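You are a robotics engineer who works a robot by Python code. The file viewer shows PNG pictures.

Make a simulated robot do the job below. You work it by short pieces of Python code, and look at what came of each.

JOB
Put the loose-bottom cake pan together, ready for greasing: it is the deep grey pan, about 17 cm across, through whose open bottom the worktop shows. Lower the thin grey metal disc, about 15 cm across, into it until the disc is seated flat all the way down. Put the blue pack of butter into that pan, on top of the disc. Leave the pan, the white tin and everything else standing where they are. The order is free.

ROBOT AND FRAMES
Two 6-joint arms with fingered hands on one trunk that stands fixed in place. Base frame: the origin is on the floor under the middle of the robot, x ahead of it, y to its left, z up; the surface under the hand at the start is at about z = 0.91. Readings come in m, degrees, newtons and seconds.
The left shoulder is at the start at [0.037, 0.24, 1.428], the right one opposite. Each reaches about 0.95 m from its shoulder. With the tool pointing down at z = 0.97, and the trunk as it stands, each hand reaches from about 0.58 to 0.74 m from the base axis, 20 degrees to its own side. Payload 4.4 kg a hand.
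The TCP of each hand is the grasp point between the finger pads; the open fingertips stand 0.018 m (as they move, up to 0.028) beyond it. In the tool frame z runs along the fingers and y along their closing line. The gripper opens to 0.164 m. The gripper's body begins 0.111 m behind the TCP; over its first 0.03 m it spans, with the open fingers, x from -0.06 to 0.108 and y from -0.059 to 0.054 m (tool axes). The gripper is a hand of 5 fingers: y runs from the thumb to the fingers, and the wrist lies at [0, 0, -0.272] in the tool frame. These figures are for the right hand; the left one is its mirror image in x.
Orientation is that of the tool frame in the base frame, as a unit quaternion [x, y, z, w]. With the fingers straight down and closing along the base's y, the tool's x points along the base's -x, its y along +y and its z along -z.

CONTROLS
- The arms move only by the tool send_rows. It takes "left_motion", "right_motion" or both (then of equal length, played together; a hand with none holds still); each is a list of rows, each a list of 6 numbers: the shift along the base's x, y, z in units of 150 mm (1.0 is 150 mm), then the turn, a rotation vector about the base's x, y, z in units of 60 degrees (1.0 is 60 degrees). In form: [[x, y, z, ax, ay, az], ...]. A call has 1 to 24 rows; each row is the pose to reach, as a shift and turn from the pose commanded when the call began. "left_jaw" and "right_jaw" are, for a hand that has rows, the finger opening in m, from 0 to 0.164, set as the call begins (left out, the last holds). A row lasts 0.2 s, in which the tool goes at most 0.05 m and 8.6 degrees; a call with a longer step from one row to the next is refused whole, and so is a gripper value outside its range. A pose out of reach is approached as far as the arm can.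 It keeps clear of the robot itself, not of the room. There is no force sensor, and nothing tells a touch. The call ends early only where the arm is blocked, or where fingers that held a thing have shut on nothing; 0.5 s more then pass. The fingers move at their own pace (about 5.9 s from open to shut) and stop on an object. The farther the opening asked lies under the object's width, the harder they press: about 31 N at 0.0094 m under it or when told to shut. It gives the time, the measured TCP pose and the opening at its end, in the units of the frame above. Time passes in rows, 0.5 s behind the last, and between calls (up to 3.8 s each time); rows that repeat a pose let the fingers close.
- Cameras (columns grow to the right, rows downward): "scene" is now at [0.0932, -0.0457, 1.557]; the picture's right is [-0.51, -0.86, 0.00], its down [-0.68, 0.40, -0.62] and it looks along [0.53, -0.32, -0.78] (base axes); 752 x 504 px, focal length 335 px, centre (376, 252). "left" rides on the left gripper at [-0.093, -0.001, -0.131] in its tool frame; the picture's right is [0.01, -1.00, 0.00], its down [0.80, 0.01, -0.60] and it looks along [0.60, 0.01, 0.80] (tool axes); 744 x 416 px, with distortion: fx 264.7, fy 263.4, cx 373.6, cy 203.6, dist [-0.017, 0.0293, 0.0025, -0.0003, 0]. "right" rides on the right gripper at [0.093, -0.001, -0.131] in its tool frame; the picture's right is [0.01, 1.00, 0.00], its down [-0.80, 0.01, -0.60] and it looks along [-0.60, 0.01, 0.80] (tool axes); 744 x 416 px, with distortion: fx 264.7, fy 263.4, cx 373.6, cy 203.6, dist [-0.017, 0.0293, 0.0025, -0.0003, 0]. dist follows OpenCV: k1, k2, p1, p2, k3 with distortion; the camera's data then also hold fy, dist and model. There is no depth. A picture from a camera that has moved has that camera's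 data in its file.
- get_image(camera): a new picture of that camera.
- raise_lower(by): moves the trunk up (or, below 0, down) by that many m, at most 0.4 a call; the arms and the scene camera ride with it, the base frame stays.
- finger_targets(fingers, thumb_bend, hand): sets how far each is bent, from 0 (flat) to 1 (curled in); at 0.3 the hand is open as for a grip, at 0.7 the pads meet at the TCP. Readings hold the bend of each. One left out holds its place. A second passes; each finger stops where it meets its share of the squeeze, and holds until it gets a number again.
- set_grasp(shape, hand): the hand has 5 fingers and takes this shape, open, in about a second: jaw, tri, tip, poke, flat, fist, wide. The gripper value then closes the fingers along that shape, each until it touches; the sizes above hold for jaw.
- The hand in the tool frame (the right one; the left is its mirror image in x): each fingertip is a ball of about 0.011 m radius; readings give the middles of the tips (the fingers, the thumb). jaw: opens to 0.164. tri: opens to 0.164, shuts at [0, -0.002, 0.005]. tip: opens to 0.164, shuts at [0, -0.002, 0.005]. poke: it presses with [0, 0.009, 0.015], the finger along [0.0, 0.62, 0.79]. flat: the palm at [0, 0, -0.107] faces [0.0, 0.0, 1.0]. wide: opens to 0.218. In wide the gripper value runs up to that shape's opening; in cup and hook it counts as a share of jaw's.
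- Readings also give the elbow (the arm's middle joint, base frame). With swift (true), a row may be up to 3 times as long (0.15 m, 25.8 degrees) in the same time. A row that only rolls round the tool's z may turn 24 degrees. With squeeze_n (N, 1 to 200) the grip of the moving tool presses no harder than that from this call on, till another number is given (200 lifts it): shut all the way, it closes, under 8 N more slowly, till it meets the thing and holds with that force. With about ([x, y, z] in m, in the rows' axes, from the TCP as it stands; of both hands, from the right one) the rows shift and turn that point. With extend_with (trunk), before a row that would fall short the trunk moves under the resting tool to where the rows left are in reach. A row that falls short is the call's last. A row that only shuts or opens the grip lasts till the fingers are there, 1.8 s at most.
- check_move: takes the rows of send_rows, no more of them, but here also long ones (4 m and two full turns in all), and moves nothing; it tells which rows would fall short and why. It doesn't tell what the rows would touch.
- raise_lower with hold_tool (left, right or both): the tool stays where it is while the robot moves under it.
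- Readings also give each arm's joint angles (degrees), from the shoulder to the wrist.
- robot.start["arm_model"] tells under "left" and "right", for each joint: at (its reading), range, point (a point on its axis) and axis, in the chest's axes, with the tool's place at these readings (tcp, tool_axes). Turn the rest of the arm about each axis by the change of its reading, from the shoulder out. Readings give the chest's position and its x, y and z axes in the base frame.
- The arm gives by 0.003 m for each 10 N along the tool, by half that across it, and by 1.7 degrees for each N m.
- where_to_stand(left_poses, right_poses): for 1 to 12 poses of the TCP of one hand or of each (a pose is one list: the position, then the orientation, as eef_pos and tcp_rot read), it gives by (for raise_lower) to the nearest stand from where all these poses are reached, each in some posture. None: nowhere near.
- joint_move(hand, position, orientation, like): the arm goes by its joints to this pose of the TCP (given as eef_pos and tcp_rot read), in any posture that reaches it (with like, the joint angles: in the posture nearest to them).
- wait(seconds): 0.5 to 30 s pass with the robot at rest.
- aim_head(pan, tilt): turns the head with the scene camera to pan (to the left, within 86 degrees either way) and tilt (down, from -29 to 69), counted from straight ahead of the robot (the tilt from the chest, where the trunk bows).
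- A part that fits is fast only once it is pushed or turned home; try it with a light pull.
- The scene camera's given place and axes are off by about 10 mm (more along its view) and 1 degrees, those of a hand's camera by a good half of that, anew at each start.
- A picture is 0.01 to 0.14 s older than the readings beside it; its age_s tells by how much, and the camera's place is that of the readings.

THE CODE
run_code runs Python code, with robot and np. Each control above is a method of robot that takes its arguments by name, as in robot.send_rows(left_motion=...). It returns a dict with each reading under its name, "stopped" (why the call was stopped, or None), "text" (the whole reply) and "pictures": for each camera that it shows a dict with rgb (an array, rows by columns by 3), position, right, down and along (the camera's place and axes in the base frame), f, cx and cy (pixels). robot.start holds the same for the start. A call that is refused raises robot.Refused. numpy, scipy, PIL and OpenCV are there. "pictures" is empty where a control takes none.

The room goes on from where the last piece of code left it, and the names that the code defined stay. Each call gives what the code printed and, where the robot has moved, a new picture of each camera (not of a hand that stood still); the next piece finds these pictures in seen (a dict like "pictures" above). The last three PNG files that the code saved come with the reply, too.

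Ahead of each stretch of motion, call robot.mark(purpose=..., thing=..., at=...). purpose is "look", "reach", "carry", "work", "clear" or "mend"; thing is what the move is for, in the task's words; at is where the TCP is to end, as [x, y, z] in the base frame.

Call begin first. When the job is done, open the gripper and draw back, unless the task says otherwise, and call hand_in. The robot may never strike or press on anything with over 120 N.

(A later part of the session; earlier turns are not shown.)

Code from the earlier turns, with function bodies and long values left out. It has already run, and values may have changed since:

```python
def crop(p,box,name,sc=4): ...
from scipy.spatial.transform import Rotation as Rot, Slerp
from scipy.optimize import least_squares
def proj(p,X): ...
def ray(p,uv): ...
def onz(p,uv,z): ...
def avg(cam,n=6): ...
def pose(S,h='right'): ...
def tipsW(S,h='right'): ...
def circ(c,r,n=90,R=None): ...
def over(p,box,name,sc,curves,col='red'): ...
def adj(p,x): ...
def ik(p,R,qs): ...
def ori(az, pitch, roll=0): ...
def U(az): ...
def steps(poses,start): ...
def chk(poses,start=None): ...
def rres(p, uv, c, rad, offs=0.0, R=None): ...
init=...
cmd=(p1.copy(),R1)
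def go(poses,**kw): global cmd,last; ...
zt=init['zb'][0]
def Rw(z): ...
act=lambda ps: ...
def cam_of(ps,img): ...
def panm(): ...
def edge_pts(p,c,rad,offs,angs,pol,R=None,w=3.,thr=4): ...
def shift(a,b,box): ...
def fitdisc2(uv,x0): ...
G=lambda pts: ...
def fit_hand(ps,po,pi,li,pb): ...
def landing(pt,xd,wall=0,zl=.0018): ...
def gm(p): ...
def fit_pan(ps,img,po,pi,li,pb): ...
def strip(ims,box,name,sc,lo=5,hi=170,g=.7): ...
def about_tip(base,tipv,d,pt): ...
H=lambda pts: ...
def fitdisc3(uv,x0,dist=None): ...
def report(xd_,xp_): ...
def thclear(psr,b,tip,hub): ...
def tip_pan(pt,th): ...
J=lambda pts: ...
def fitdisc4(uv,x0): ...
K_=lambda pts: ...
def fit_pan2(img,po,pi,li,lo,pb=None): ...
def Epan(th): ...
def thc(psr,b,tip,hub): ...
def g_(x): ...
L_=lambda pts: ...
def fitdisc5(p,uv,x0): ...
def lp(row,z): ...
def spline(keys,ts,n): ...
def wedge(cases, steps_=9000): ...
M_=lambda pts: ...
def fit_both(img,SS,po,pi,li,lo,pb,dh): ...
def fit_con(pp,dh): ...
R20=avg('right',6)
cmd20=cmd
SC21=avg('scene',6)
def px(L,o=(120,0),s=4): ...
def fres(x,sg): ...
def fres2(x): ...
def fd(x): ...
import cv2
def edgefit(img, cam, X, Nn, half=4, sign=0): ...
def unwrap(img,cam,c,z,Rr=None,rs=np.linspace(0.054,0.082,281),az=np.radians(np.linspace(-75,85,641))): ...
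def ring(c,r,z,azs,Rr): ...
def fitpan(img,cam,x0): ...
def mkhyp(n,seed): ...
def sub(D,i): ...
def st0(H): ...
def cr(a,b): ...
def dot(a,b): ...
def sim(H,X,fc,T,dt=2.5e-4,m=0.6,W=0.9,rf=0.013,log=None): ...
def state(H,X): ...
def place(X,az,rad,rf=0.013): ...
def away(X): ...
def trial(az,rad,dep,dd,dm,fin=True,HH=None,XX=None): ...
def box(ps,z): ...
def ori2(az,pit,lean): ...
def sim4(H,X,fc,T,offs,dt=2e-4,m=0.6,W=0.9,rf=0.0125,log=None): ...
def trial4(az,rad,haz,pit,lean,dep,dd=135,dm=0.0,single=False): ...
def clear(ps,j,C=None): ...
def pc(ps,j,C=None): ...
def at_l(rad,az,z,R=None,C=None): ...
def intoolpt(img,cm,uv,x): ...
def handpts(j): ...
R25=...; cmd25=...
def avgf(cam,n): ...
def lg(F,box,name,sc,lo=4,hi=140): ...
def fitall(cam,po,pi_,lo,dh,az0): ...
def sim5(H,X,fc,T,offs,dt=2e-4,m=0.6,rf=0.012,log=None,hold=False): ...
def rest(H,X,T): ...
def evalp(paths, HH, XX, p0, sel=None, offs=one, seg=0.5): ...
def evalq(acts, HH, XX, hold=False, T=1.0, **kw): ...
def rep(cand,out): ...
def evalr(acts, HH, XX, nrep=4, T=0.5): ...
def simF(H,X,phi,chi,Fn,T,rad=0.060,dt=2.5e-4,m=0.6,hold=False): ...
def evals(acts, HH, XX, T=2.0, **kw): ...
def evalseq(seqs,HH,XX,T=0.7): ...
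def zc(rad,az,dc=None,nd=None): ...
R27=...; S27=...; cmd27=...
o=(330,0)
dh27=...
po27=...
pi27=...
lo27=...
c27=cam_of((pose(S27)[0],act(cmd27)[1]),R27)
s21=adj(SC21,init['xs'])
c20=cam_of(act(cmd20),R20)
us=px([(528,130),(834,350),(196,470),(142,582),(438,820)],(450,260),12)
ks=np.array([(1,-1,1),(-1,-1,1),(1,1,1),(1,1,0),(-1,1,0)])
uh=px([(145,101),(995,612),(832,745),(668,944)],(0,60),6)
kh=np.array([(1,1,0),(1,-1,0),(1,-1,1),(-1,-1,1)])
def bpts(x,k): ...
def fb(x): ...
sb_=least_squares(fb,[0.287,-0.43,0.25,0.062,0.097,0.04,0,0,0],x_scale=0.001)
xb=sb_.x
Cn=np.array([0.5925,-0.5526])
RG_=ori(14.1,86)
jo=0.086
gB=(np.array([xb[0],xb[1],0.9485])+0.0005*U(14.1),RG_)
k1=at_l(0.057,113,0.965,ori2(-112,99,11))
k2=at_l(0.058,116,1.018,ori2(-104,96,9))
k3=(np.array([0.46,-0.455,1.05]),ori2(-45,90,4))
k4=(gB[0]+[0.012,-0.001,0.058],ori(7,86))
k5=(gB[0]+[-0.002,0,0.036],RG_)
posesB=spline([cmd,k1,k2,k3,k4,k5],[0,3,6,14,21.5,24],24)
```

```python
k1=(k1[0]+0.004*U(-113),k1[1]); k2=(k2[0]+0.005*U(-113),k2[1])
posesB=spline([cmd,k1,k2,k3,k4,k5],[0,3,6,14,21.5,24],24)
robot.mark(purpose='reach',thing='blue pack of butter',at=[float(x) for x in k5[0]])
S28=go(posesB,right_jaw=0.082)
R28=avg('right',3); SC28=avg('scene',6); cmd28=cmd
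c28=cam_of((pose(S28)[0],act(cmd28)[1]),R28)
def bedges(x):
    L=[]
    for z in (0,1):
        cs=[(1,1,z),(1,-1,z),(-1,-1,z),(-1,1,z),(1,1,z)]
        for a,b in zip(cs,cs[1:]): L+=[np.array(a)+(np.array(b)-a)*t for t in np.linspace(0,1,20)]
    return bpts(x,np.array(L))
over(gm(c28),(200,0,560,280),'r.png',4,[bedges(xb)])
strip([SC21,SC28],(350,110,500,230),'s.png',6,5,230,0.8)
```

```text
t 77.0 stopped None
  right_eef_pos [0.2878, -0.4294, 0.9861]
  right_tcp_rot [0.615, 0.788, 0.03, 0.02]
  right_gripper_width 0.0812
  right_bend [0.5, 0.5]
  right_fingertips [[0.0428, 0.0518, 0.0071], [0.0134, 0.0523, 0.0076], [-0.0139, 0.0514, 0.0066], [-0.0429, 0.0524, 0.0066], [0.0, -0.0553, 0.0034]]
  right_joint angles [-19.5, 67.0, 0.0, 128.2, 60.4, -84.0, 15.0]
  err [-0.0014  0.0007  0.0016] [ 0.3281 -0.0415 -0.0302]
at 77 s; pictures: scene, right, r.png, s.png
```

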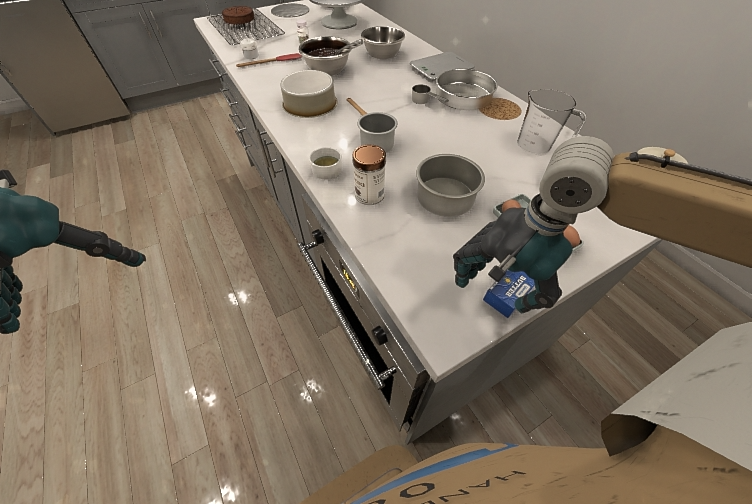

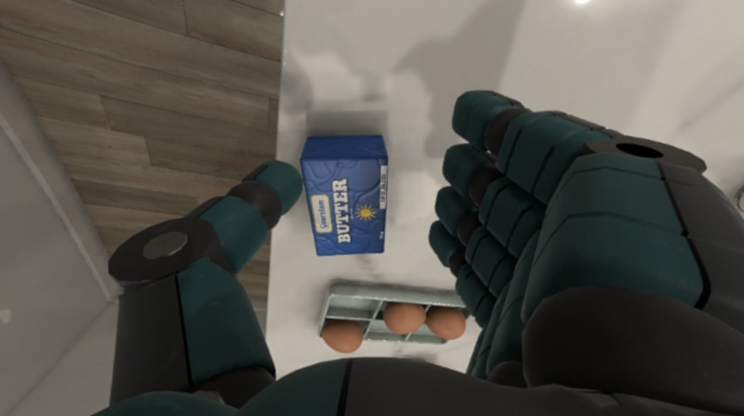

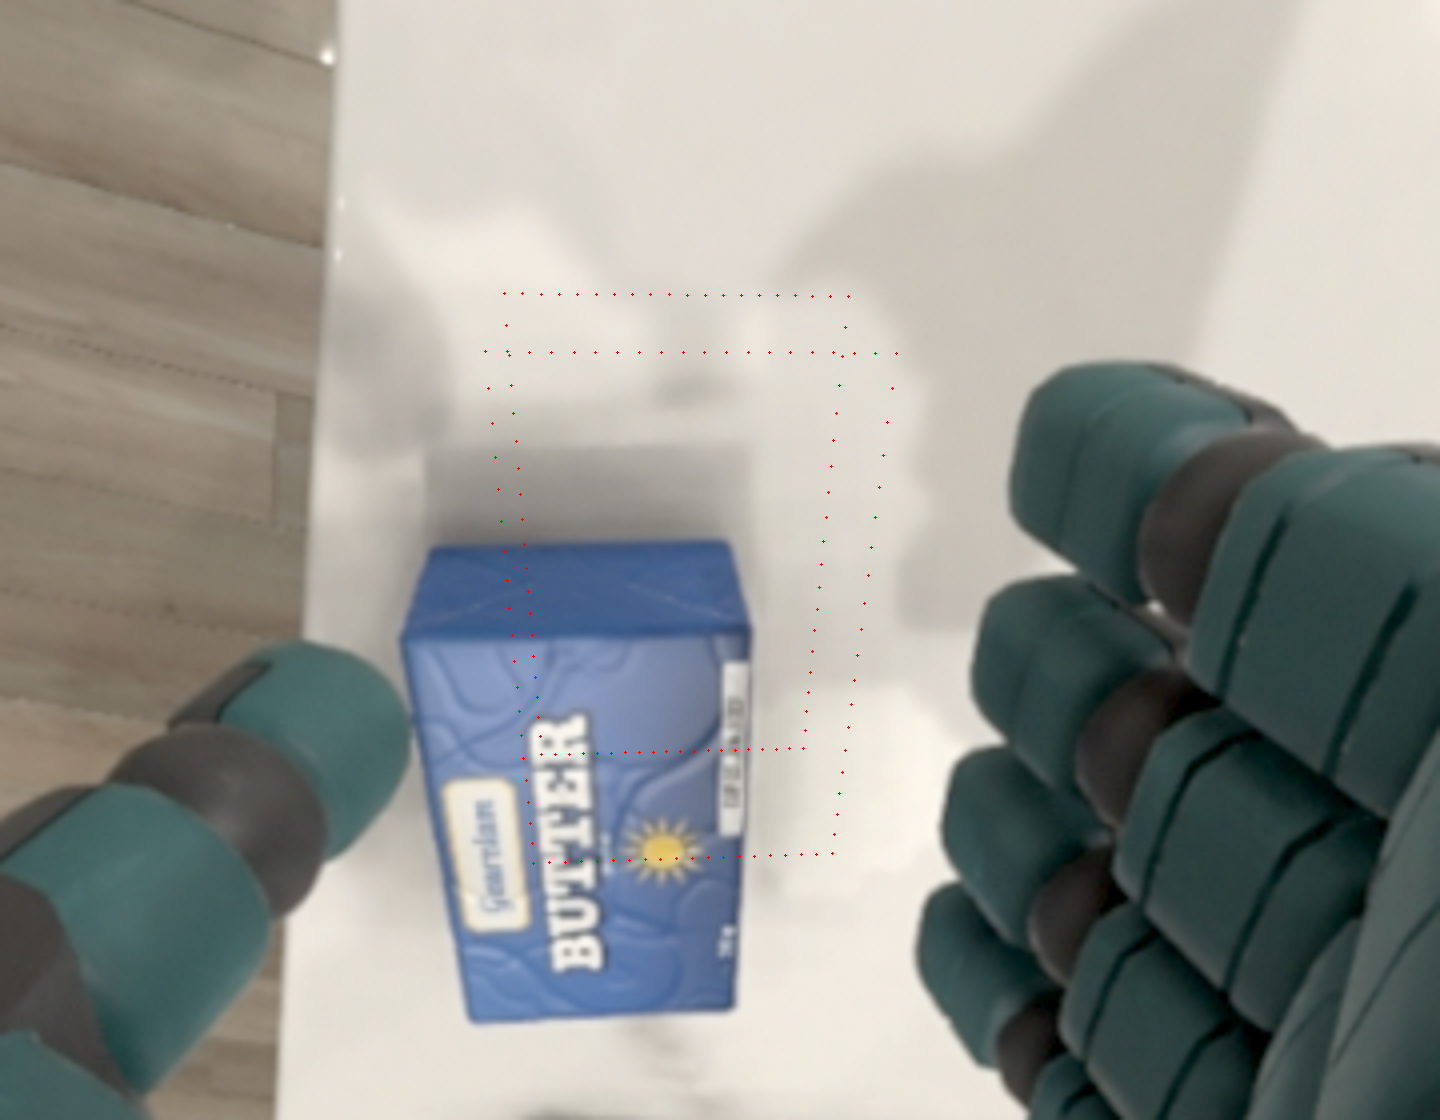

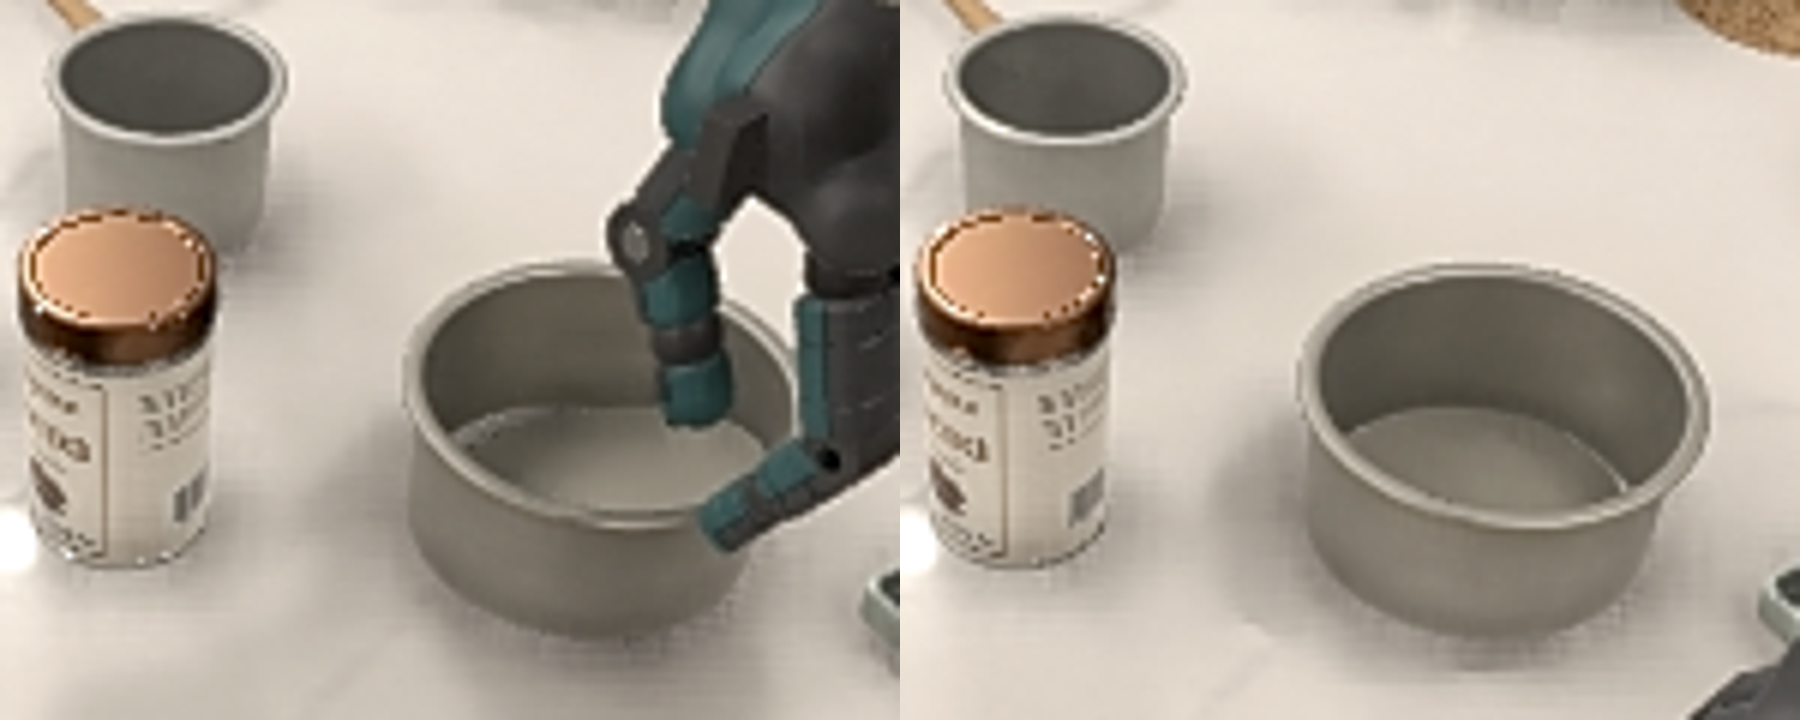

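```python
uh=px([(430,548),(731,541),(400,640),(753,633),(468,1025),(737,1010)],(200,0),4); kh=np.array([(-1,1,0),(1,1,0),(-1,1,1),(1,1,1),(-1,-1,1),(1,-1,1)])
def fb2(x): return (proj(c28,bpts(np.r_[x[:3],xb[3:6]],kh)+[0,0,x[3]])-uh).ravel()
s_=least_squares(fb2,[0.28,-0.48,0.25,0],x_scale=0.001); print(s_.x,np.degrees(s_.x[2]),s_.fun.round(1))
xb2=np.r_[s_.x[:3],xb[3:6]]
now=avg('scene',4); s28=adj(now,init['xs'])
over(gm(s28),(440,180,620,340),'s.png',7,[bedges(xb2)])
Rn=avg('right',3); print('still',shift(R28,Rn,(300,130,390,260)))
print('pan',shift(SC21,now,(412,150,450,215)),'tin',shift(SC21,now,(300,130,400,215)))
print('eggs',onz(c28,[(445,322),(404,317),(342,334)],0.94).round(3))
```

```text
[ 0.2841 -0.4793  0.257   0.0004] 14.726526781496334 [-0.4  0.1  0.2  0.2 -0.1  0.2  0.3 -0.4  0.3 -0.3 -0.4  0.2]
still [0.0007 0.0008]
pan [-0.6506  0.1833] tin [-0.2968 -0.0414]
eggs [[ 0.45  -0.646  0.94 ]
 [ 0.391 -0.641  0.94 ]
 [ 0.322 -0.694  0.94 ]]
at 77 s; pictures: s.png
```

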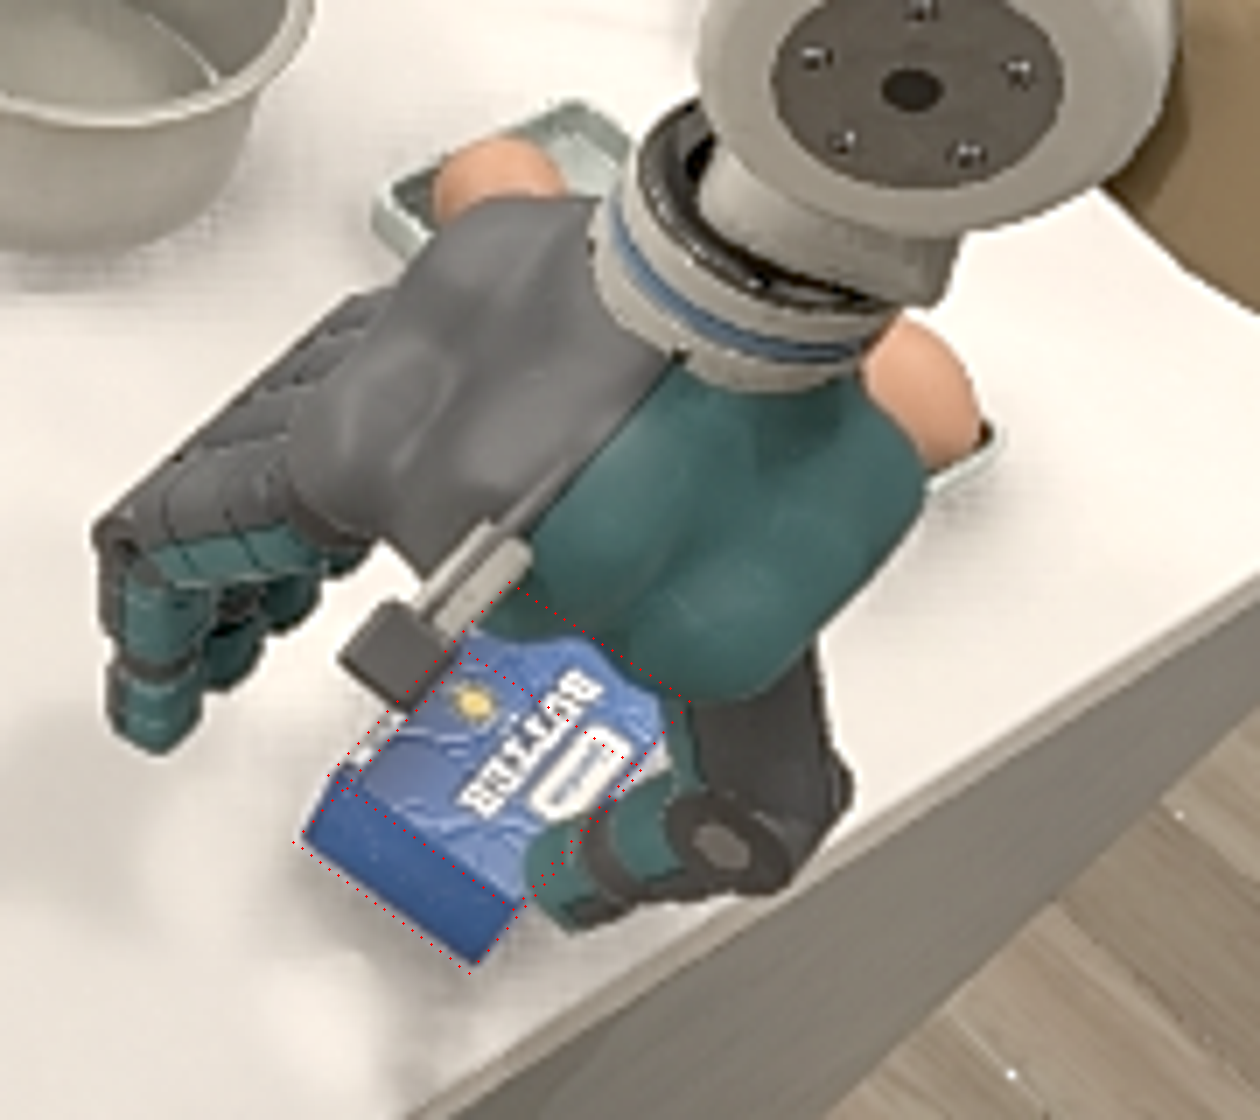

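```python
RG_=ori(14.7,86)
gB=(np.array([xb2[0],xb2[1],0.9472])+0.0012*U(14.7)+[0.0006,-0.0003,0],RG_)
km=(gB[0]+[-0.002,0.012,0.022],RG_)
posesC=spline([cmd,km,gB],[0,4,7],7)
print(np.round([p for p,_ in posesC],4)); txt=chk(posesC,cmd); print(txt)
if txt.startswith('every row'):
    robot.mark(purpose='reach',thing='blue pack of butter',at=[float(x) for x in gB[0]])
    S29=go(posesC,right_jaw=0.076)
    R29=avg('right',3); cmd29=cmd
    c29=cam_of((pose(S29)[0],act(cmd29)[1]),R29); print(tipsW(S29))
    over(gm(c29),(200,0,560,280),'r.png',4,[bedges(xb2)])
```

```text
[[ 0.287  -0.4418  0.982 ]
 [ 0.2853 -0.4521  0.9785]
 [ 0.2842 -0.4607  0.9741]
 [ 0.2839 -0.4673  0.9692]
 [ 0.2841 -0.4725  0.9632]
 [ 0.2847 -0.4767  0.9557]
 [ 0.2859 -0.4793  0.9472]]
every row is in reach
right fingertips at the last pose, as now bent (base frame): [[0.326, -0.424, 0.944], [0.333, -0.452, 0.944], [0.34, -0.48, 0.944], [0.348, -0.508, 0.944], [0.233, -0.493, 0.94]]
t 79.1 stopped None
  right_eef_pos [0.2852, -0.4785, 0.9486]
  right_tcp_rot [0.612, 0.79, 0.028, 0.019]
  right_gripper_width 0.0768
  right_bend [0.51, 0.51]
  right_fingertips [[0.0425, 0.0495, 0.007], [0.0137, 0.0508, 0.0067], [-0.014, 0.0498, 0.0075], [-0.0432, 0.0497, 0.0067], [-0.0001, -0.0534, 0.0031]]
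  right_joint angles [-22.9, 67.4, 0.0, 119.0, 60.9, -76.5, 5.7]
  err [-0.0007  0.0008  0.0014] [ 0.2033  0.1862 -0.2202]
[[ 0.3228 -0.4249  0.9451]
 [ 0.3313 -0.4524  0.9454]
 [ 0.3373 -0.4795  0.9444]
 [ 0.3444 -0.5078  0.9451]
 [ 0.2338 -0.4918  0.9419]]
at 79 s; pictures: scene, right, r.png
```

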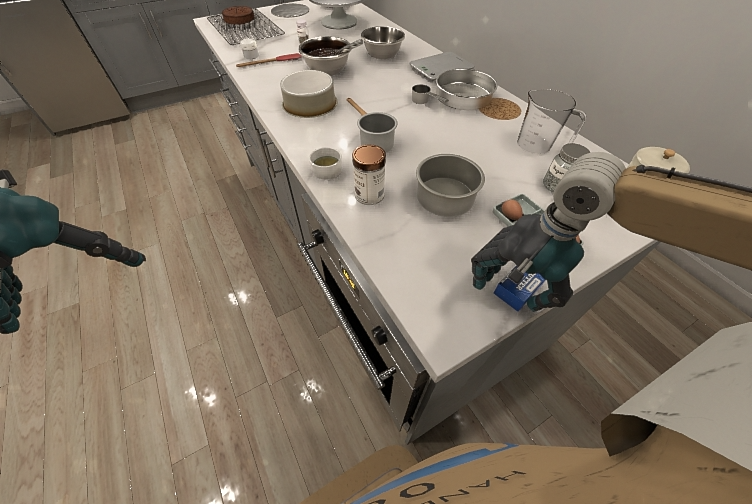

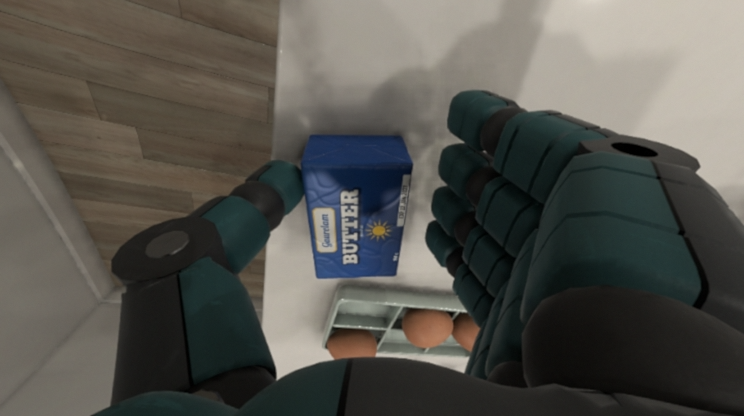

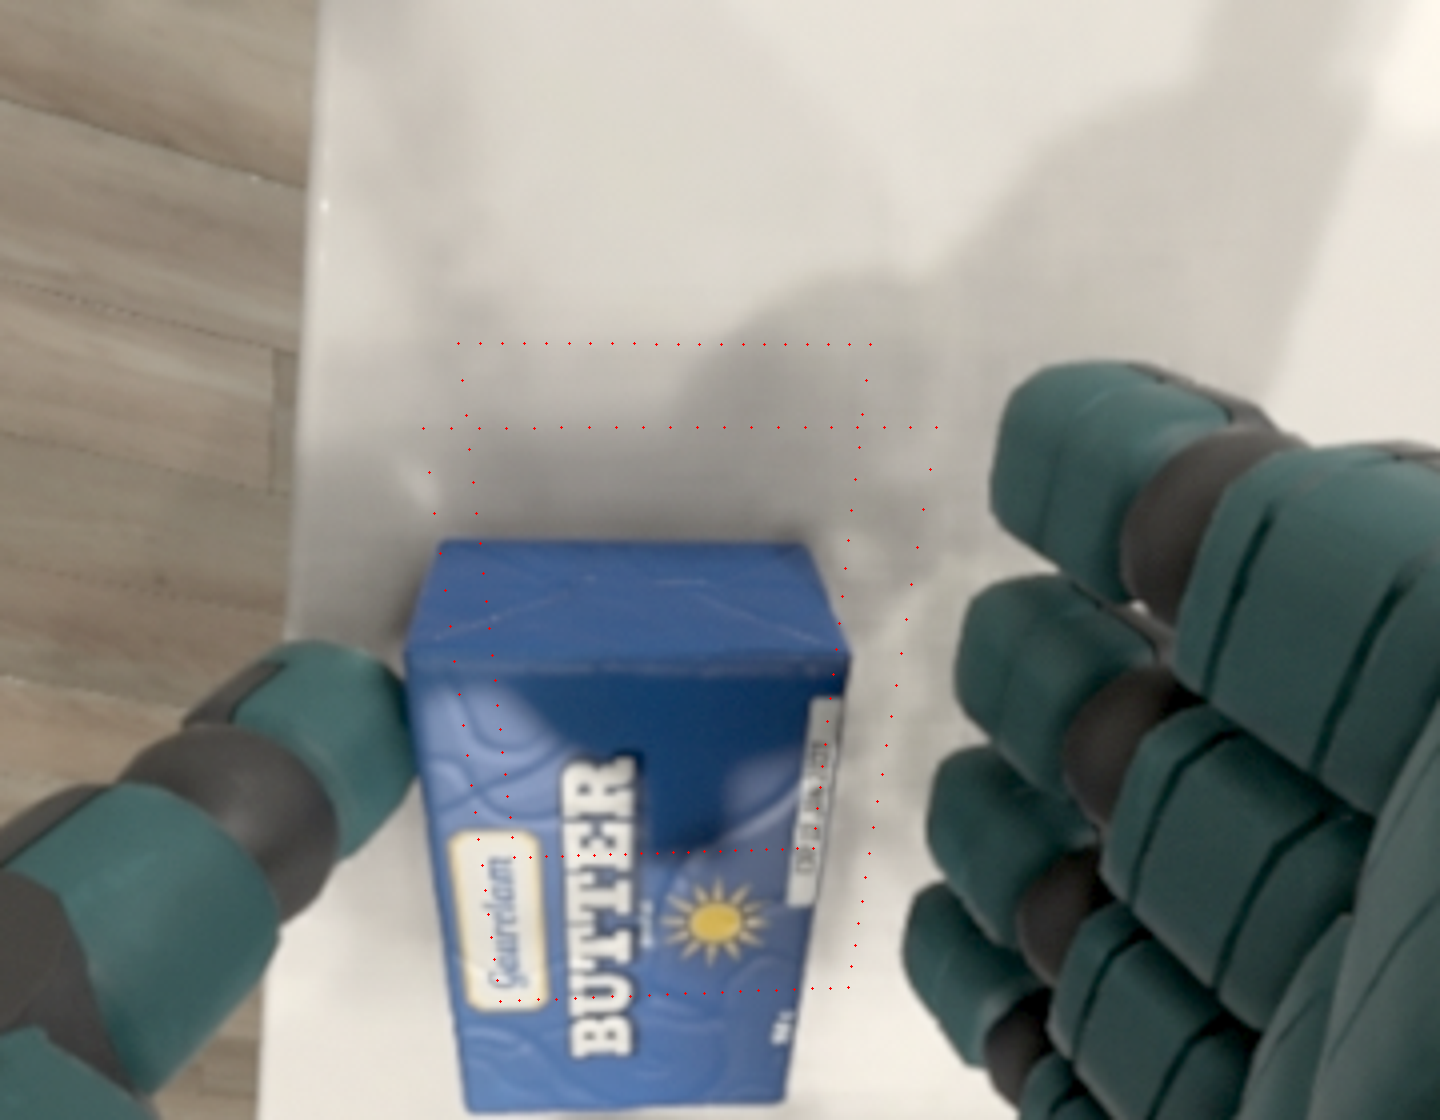

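```python
uh=px([(438,541),(806,543),(404,655),(853,658),(464,1113),(786,1106)],(200,0),4)
def fb3(x): return (proj(c29,bpts(np.r_[x[:3],xb[3:6]],kh)+[0,0,x[3]])-uh).ravel()
s_=least_squares(fb3,[0.28,-0.5,0.25,0],x_scale=0.001); print(s_.x,np.degrees(s_.x[2]),s_.fun.round(1))
xb3=np.r_[s_.x[:3],xb[3:6]]
Sw=robot.wait(seconds=0.5); print(Sw['time'])
Rn=avg('right',3); print('shift',shift(R29,Rn,(310,180,410,280)))
over(gm(dict(c29,rgb=Rn['rgb'])),(200,40,560,320),'r.png',3,[bedges(xb3)])
```

```text
[ 0.2842 -0.5106  0.2311  0.0006] 13.241740633767268 [-0.3 -0.4  0.8  0.3 -0.5  0.5  0.2  0.2  0.4  0.  -0.4 -0.8]
79.7
shift [-0.266  -0.1265]
at 80 s; pictures: scene, r.png
```

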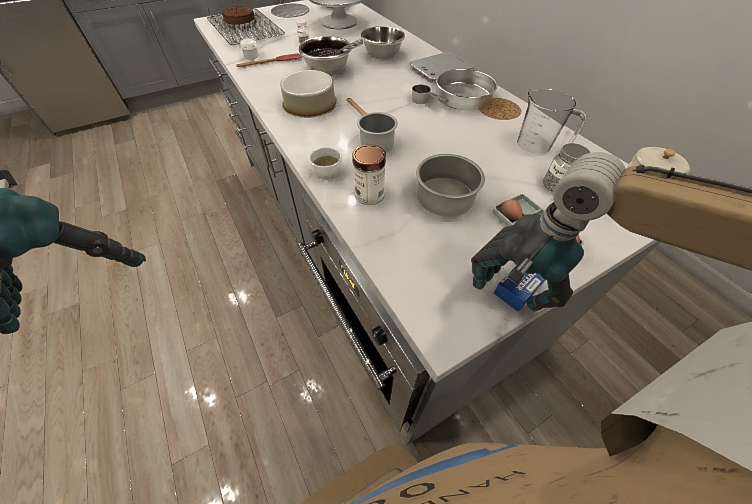

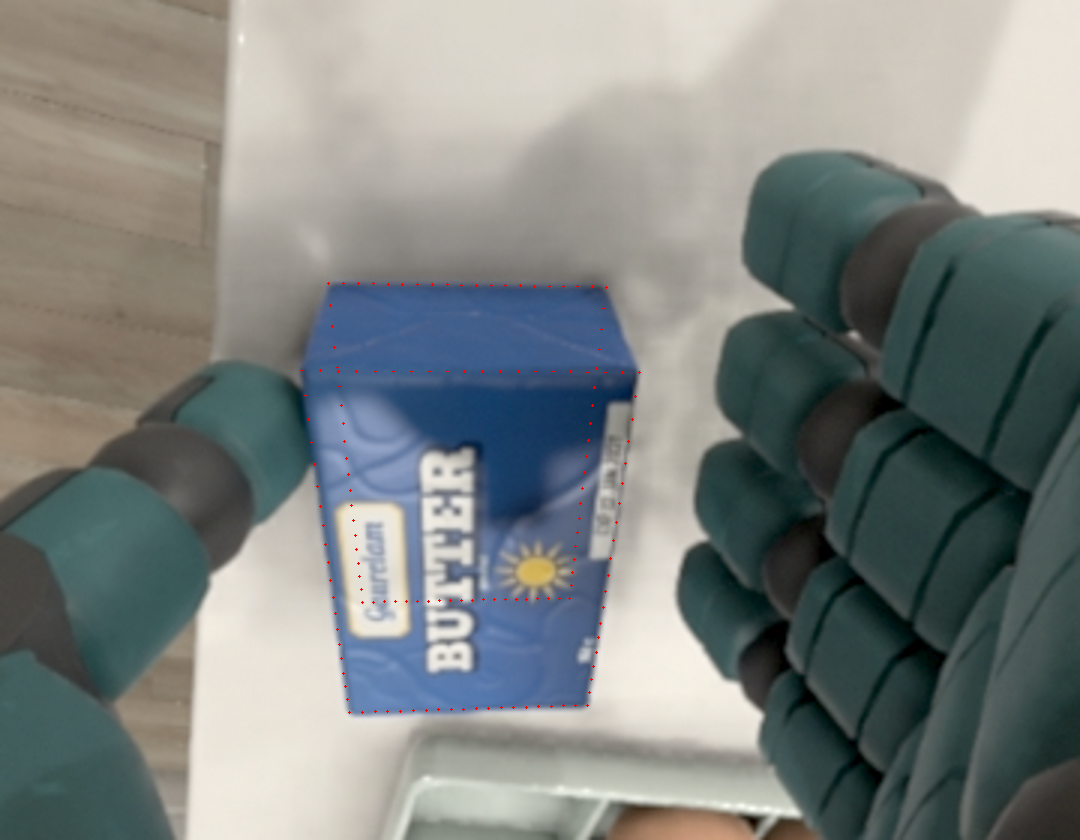

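```python
RG_=ori(13.3,86)
gB=(np.array([xb3[0],xb3[1],0.9462])+0.0012*U(13.3)+[0.0006,-0.0006,0],RG_)
km=(cmd[0]+(gB[0]-cmd[0])*0.35-0.003*U(13.3),ori(14,86))
robot.mark(purpose='reach',thing='blue pack of butter',at=[float(x) for x in gB[0]])
S30=go(spline([cmd,km,gB],[0,1.5,4],4))
R30=avg('right',2); c30=cam_of((pose(S30)[0],act(cmd)[1]),R30)
def iou(cam,x):
    im=cam['rgb'].astype(int); mk=(im[...,2]>im[...,1]*1.25+4)&(im[...,2]>im[...,0]*1.4+4)
    hull=cv2.convexHull(proj(cam,bedges(x)).astype(np.float32)).round().astype(np.int32); pm=np.zeros(mk.shape,np.uint8); cv2.fillConvexPoly(pm,hull,1)
    return (mk&(pm>0)).sum()/mk.sum()
inside=iou(c30,xb3); print('blue inside predicted outline',inside)
if inside>0.96:
    S31=go([cmd],right_jaw=0.045,squeeze_n=16)
    R31=avg('right',3); c31=cam_of((pose(S31)[0],act(cmd)[1]),R31); print(tipsW(S31))
    over(gm(c31),(200,40,560,320),'r.png',3,[bedges(xb3)])
```

```text
t 80.9 stopped None
  right_eef_pos [0.2852, -0.5098, 0.9463]
  right_tcp_rot [0.619, 0.784, 0.028, 0.019]
  right_gripper_width 0.0761
  right_bend [0.51, 0.52]
  right_fingertips [[0.0425, 0.0495, 0.007], [0.0137, 0.0508, 0.0067], [-0.014, 0.0498, 0.0075], [-0.0432, 0.0497, 0.0067], [0.0007, -0.0519, 0.0022]]
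  right_joint angles [-24.7, 72.0, 0.0, 114.8, 65.3, -71.1, 3.4]
  err [-0.0007  0.0011  0.0001] [0.2419 0.1908 0.1247]
blue inside predicted outline 1.0
t 82.2 stopped None
  right_eef_pos [0.285, -0.5096, 0.9466]
  right_tcp_rot [0.619, 0.785, 0.029, 0.02]
  right_gripper_width 0.058
  right_bend [0.56, 0.56]
  right_fingertips [[0.0432, 0.0402, 0.0061], [0.014, 0.0407, 0.0062], [-0.015, 0.04, 0.0051], [-0.0431, 0.0402, 0.0054], [0.0003, -0.0427, 0.0028]]
  right_joint angles [-24.8, 72.1, 0.0, 114.9, 65.1, -71.0, 3.6]
  err [-0.0009  0.0013  0.0004] [0.2573 0.0323 0.195 ]
[[ 0.3143 -0.4581  0.9435]
 [ 0.3216 -0.4864  0.9433]
 [ 0.3276 -0.5148  0.9443]
 [ 0.3344 -0.5421  0.9438]
 [ 0.2437 -0.5192  0.9408]]
at 82 s; pictures: scene, right, r.png
```

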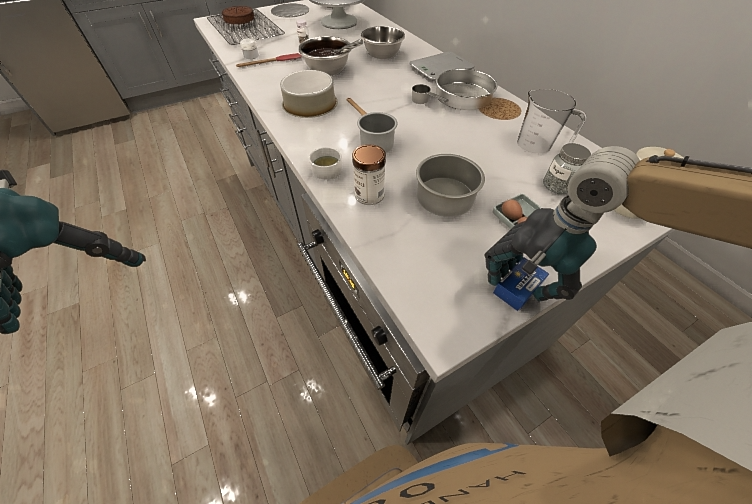

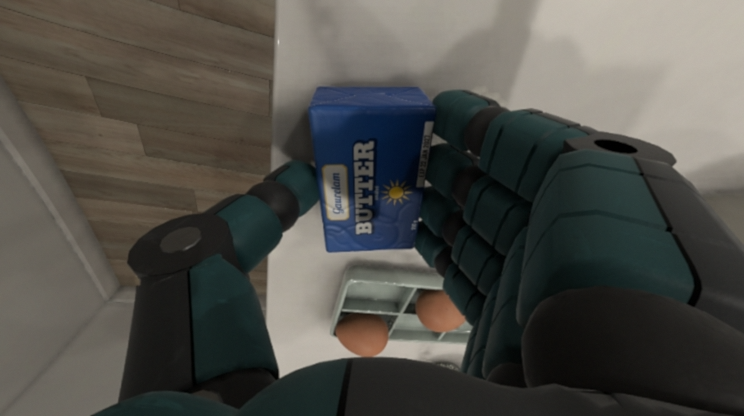

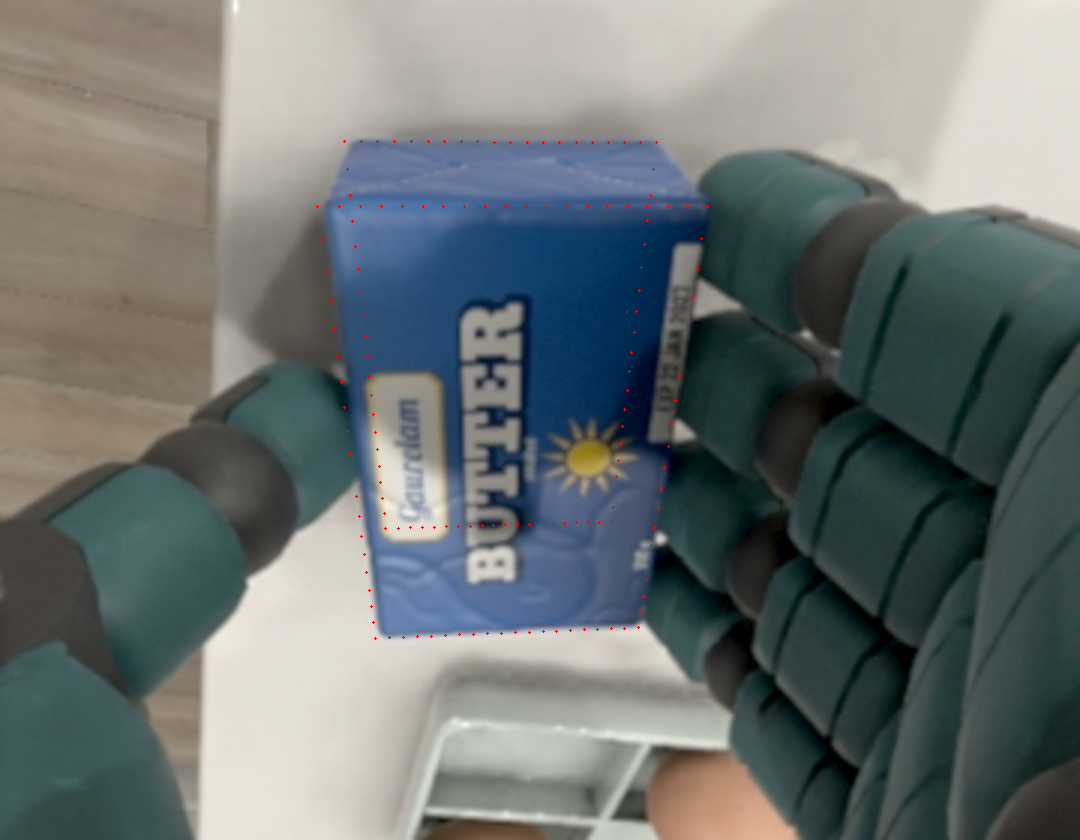

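```python
RP=ori(-4,86)
for z in (0.99,0.975,0.965,0.951):
    print(z,[(s,round(clear((np.r_[Cn-s*U(-4)[:2],z],RP),0.058)['thumb']*1000,1),round(clear((np.r_[Cn-s*U(-4)[:2],z],RP),0.058)['index']*1000,1)) for s in (-0.002,0,0.002,0.004)])
pP=np.r_[Cn-0.001*U(-4)[:2]-[0.0005,0.0003],0.995]
ka=(cmd[0]+[0.008,0,0.04],ori(12.5,86)); kb=(np.array([0.42,-0.528,1.05]),ori(5,86)); kc=(np.r_[pP[:2]-[0.008,-0.001],1.045],ori(-3.5,86)); kd=(pP,RP)
posesD=spline([cmd,ka,kb,kc,kd],[0,3,8.5,15,19],19)
print(steps(posesD,cmd)); print(np.round([p for p,_ in posesD],3)); txt=chk(posesD,cmd); print(txt)
if txt.startswith('every row'):
    robot.mark(purpose='carry',thing='blue pack of butter',at=[float(x) for x in pP])
    S32=go(posesD)
    R32=avg('right',2); F32_=avgf('right',8); SC32=avg('scene',6); cmd32=cmd
    c32=cam_of((pose(S32)[0],act(cmd)[1]),R32); im32=lg(F32_,(150,0,600,300),'r.png',3,6,190)
    over(dict(c32,rgb=im32),(130,0,630,320),'r.png',3,[circ(np.r_[Cn,0.9847],0.0768,120),circ(np.r_[Cn,0.9847],0.0838,120),circ(np.r_[Cn,0.914],0.0735,120)])
    crop(gm(SC32),(400,110,510,230),'s.png',8)
```

```text
0.99 [(-0.002, np.float64(11.0), np.float64(2.1)), (0, np.float64(9.5), np.float64(3.5)), (0.002, np.float64(8.1), np.float64(4.9)), (0.004, np.float64(6.8), np.float64(6.2))]
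0.975 [(-0.002, np.float64(2.3), np.float64(-1.7)), (0, np.float64(1.0), np.float64(-0.2)), (0.002, np.float64(-0.2), np.float64(1.1)), (0.004, np.float64(-1.6), np.float64(2.2))]
0.965 [(-0.002, np.float64(-3.1), np.float64(-5.6)), (0, np.float64(-5.0), np.float64(-4.1)), (0.002, np.float64(-6.9), np.float64(-2.6)), (0.004, np.float64(-8.7), np.float64(-1.2))]
0.951 [(-0.002, np.float64(-11.5), np.float64(-9.6)), (0, np.float64(-13.5), np.float64(-8.1)), (0.002, np.float64(-15.3), np.float64(-6.5)), (0.004, np.float64(-16.9), np.float64(-5.0))]
(np.float64(0.03238690795582195), np.float64(1.3636363636363829))
[[ 0.287 -0.511  0.96 ]
 [ 0.29  -0.511  0.973]
 [ 0.294 -0.511  0.986]
 [ 0.304 -0.512  1.   ]
 [ 0.324 -0.515  1.015]
 [ 0.35  -0.518  1.03 ]
 [ 0.379 -0.522  1.042]
 [ 0.407 -0.526  1.049]
 [ 0.433 -0.53   1.05 ]
 [ 0.462 -0.534  1.05 ]
 [ 0.494 -0.539  1.049]
 [ 0.526 -0.543  1.049]
 [ 0.553 -0.547  1.048]
 [ 0.573 -0.55   1.046]
 [ 0.583 -0.552  1.045]
 [ 0.586 -0.552  1.039]
 [ 0.589 -0.553  1.028]
 [ 0.59  -0.553  1.012]
 [ 0.591 -0.553  0.995]]
every row is in reach
right fingertips at the last pose, as now bent (base frame): [[0.634, -0.513, 0.992], [0.632, -0.542, 0.992], [0.63, -0.57, 0.992], [0.628, -0.599, 0.992], [0.549, -0.55, 0.989]]
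t 86.5 stopped None
  right_eef_pos [0.5928, -0.5524, 0.9937]
  right_tcp_rot [0.73, 0.683, 0.026, 0.024]
  right_gripper_width 0.058
  right_bend [0.56, 0.56]
  right_fingertips [[0.0432, 0.0402, 0.0061], [0.014, 0.0407, 0.0062], [-0.015, 0.04, 0.0051], [-0.0431, 0.0402, 0.0054], [0.0003, -0.0427, 0.0028]]
  right_joint angles [37.4, 43.3, 0.0, 54.8, 38.3, -94.6, -8.8]
  err [ 0.0018  0.0004 -0.0013] [ 0.2927 -0.0634  0.2001]
at 86 s; pictures: scene, right, r.png, s.png
```

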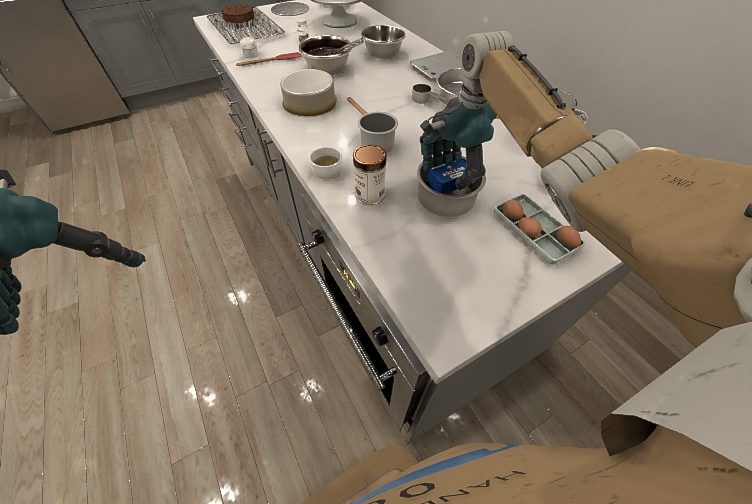

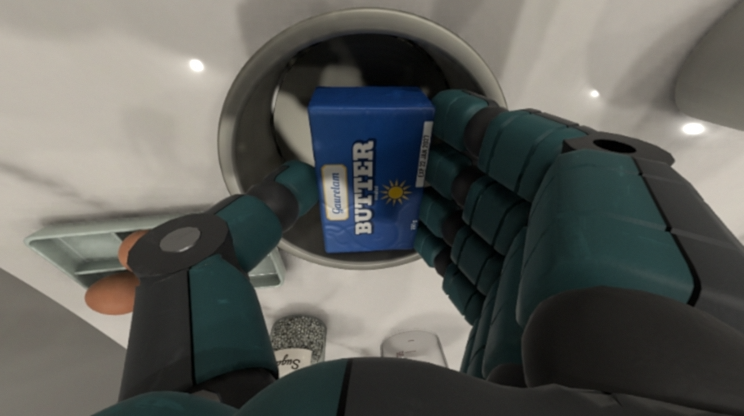

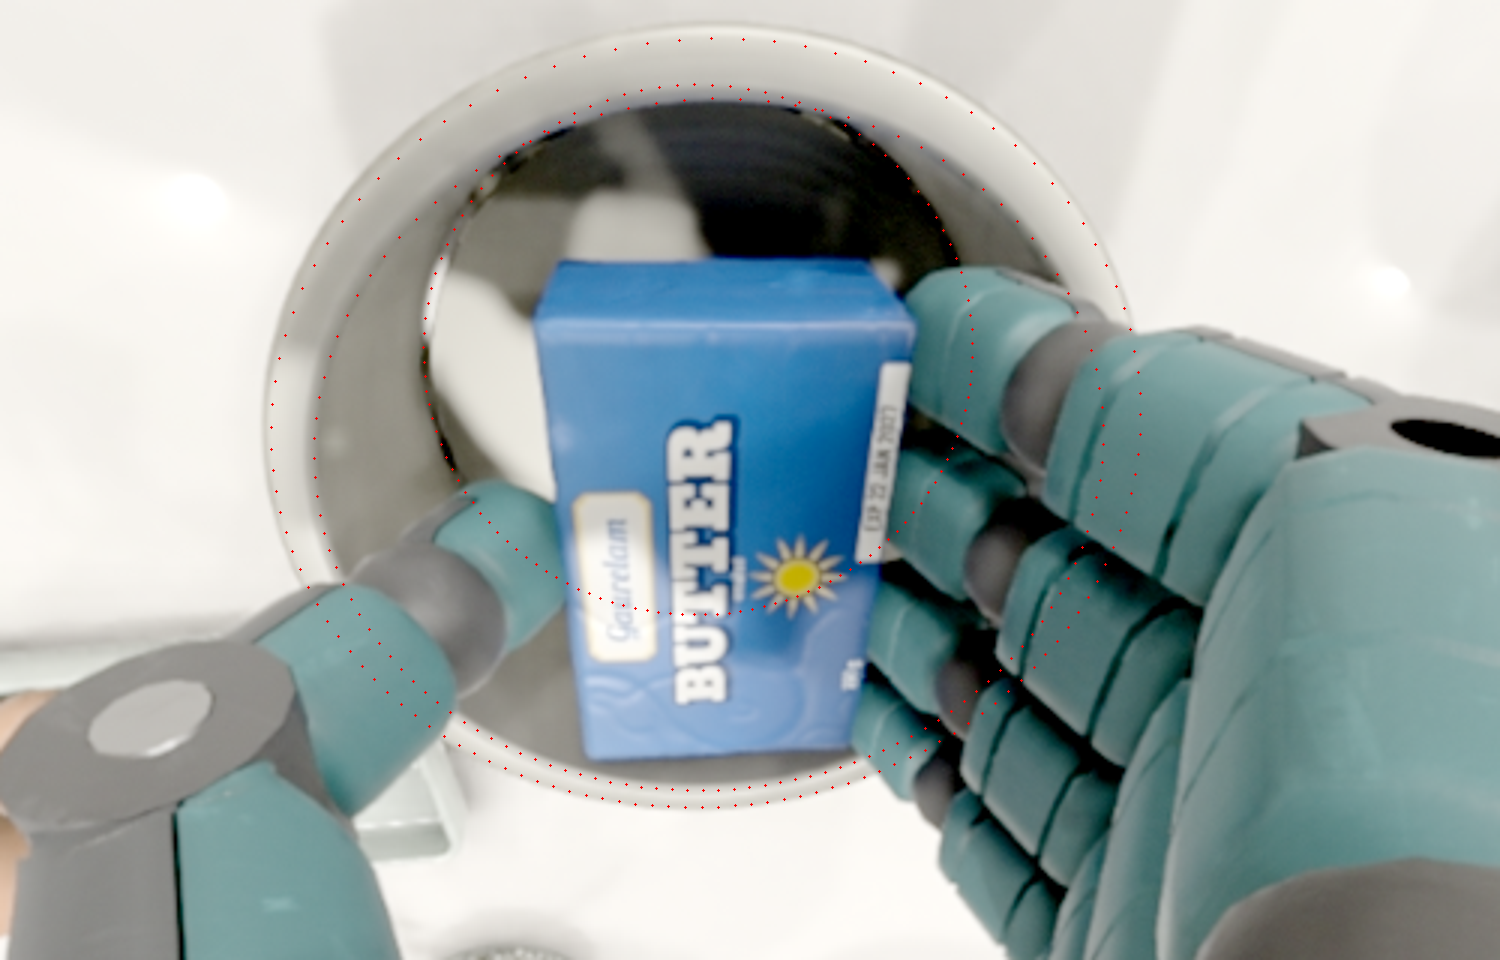

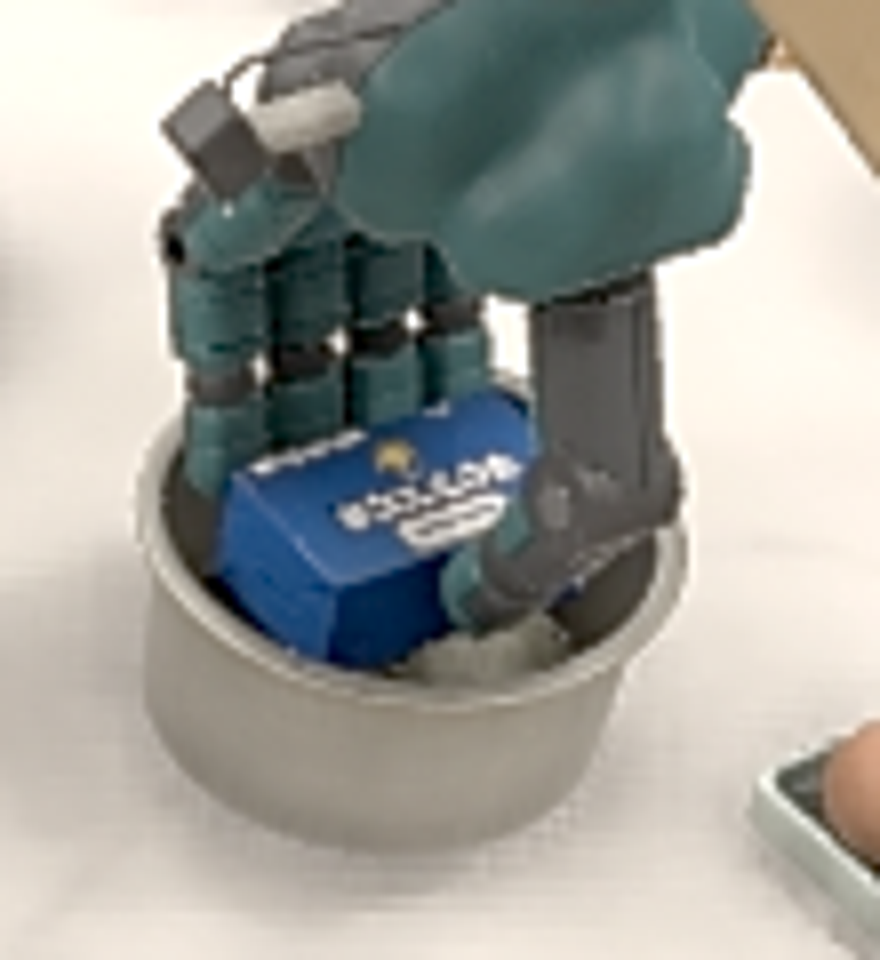

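```python
ps=(pose(S32)[0],act(cmd32)[1]); oc=ps[1].inv().apply(np.array(c32['position'])-ps[0])
def rt(L): return ps[1].inv().apply(ray(c32,px(L,(130,0),3)))
def hit(L,x): d=rt(L); return oc+d*((x-oc[0])/d[:,0])[:,None]
def sph(L,x,g):
    d=rt(L); f=lambda q: np.linalg.norm(np.cross(np.array([x,q[0],q[1]])-oc,d),axis=1)-q[2]
    s=least_squares(f,[*hit([g],x)[0][1:],0.012]); return np.r_[x,s.x]
tb=sph([(355,578),(380,552),(420,543),(470,560),(500,600),(504,645),(485,680),(460,695)],0,(432,622)); fbb=sph([(1118,327),(1080,321),(1040,333),(1012,365),(1003,405),(1015,445),(1045,475)],0.043,(1085,405))
tm=hit([(150,718)],0.015)[0]*[0,1,1]; fm=hit([(1455,437)],0.057)[0]; fm[0]=0.043
def axd(L,a,b):
    d=rt(L); n=np.cross(d,b-a); return (np.abs(n@(a-oc))/np.linalg.norm(n,axis=1)).round(4)
print(tb,tm,axd([(235,635),(290,595),(440,735),(380,788)],tb[:3],tm)); print(fbb,fm,axd([(1200,326),(1300,362),(1060,525),(1180,595)],fbb[:3],fm))
po32=px([(720,20),(600,33),(480,78),(380,155),(310,255),(272,350),(263,440),(280,540),(840,38),(950,88),(1040,165),(1100,250),(1130,325),(520,778),(620,805),(700,812),(800,800),(860,780)],(130,0),3)
pi32=px([(720,100),(600,117),(310,400),(312,490),(335,570),(900,145),(1000,215),(1055,285),(500,742),(580,772),(700,786),(820,770)],(130,0),3)
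s_=least_squares(lambda x:np.r_[rres(c32,po32,x,0.0803,0.0035),rres(c32,pi32,x,0.0803,-0.0035)],[*Cn,0.9847],x_scale=0.001); rim32=s_.x; print(rim32,s_.fun.round(1))
def gap(p,op=0.0):
    out=[]
    for tip,b,m,sg in ((np.array([0,-0.0427,0.003]),tb,tm,-1),(np.array([0.043,0.0403,0.006]),fbb,fm,1),(np.array([-0.043,0.0403,0.006]),fbb*[-1,1,1,1],fm*[-1,1,1],1)):
        t=np.linspace(0,1,20)[:,None]; Pn=np.r_[tip+(b[:3]-tip)*t,b[:3]+(m-b[:3])*t]+[0,sg*op*0.85,0]; W_=p+ps[1].apply(Pn)
        out.append((np.hypot(np.hypot(*(W_[:,:2]-rim32[:2]).T)-0.0803,W_[:,2]-rim32[2])-0.0035-max(b[3],0.0125)-0.0005).min())
    return (np.array(out)*1000).round(1)
for z in (0.975,0.97,0.965,0.96,0.955): print(z,[(s,gap(np.r_[rim32[:2]-s*U(-4)[:2],z]).tolist()) for s in (-0.002,0,0.002)])
```

```text
[ 0.     -0.0527 -0.0185  0.0139] [ 0.     -0.0719 -0.0562] [0.0152 0.016  0.0161 0.0159]
[ 0.043   0.0504 -0.0183  0.011 ] [ 0.043   0.0657 -0.0595] [0.0143 0.0146 0.0153 0.0135]
[ 0.5914 -0.5516  0.985 ] [ 2.2  2.   1.7  0.7 -0.7 -0.4 -0.5 -0.3  2.1  1.4  0.4  0.3  0.5 -0.8 -0.5  0.1  0.1 -0.6 -2.  -2.6  0.  -0.6 -0.5 -2.5 -2.1 -1.5  0.6  0.6  0.5  1.1]
0.975 [(-0.002, [8.9, -0.5, -0.4]), (0, [7.2, 0.9, 1.0]), (0.002, [5.5, 2.4, 2.4])]
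0.97 [(-0.002, [6.4, -1.7, -1.7]), (0, [4.7, -0.3, -0.2]), (0.002, [3.0, 1.2, 1.2])]
0.965 [(-0.002, [3.8, -2.9, -2.8]), (0, [2.1, -1.4, -1.4]), (0.002, [0.4, 0.0, 0.1])]
0.96 [(-0.002, [1.3, -4.0, -4.0]), (0, [-0.5, -2.6, -2.5]), (0.002, [-2.2, -1.1, -1.0])]
0.955 [(-0.002, [-1.3, -5.2, -5.1]), (0, [-3.1, -3.7, -3.6]), (0.002, [-4.7, -2.2, -2.1])]
at 86 s; pictures: none, as the robot has not moved
```

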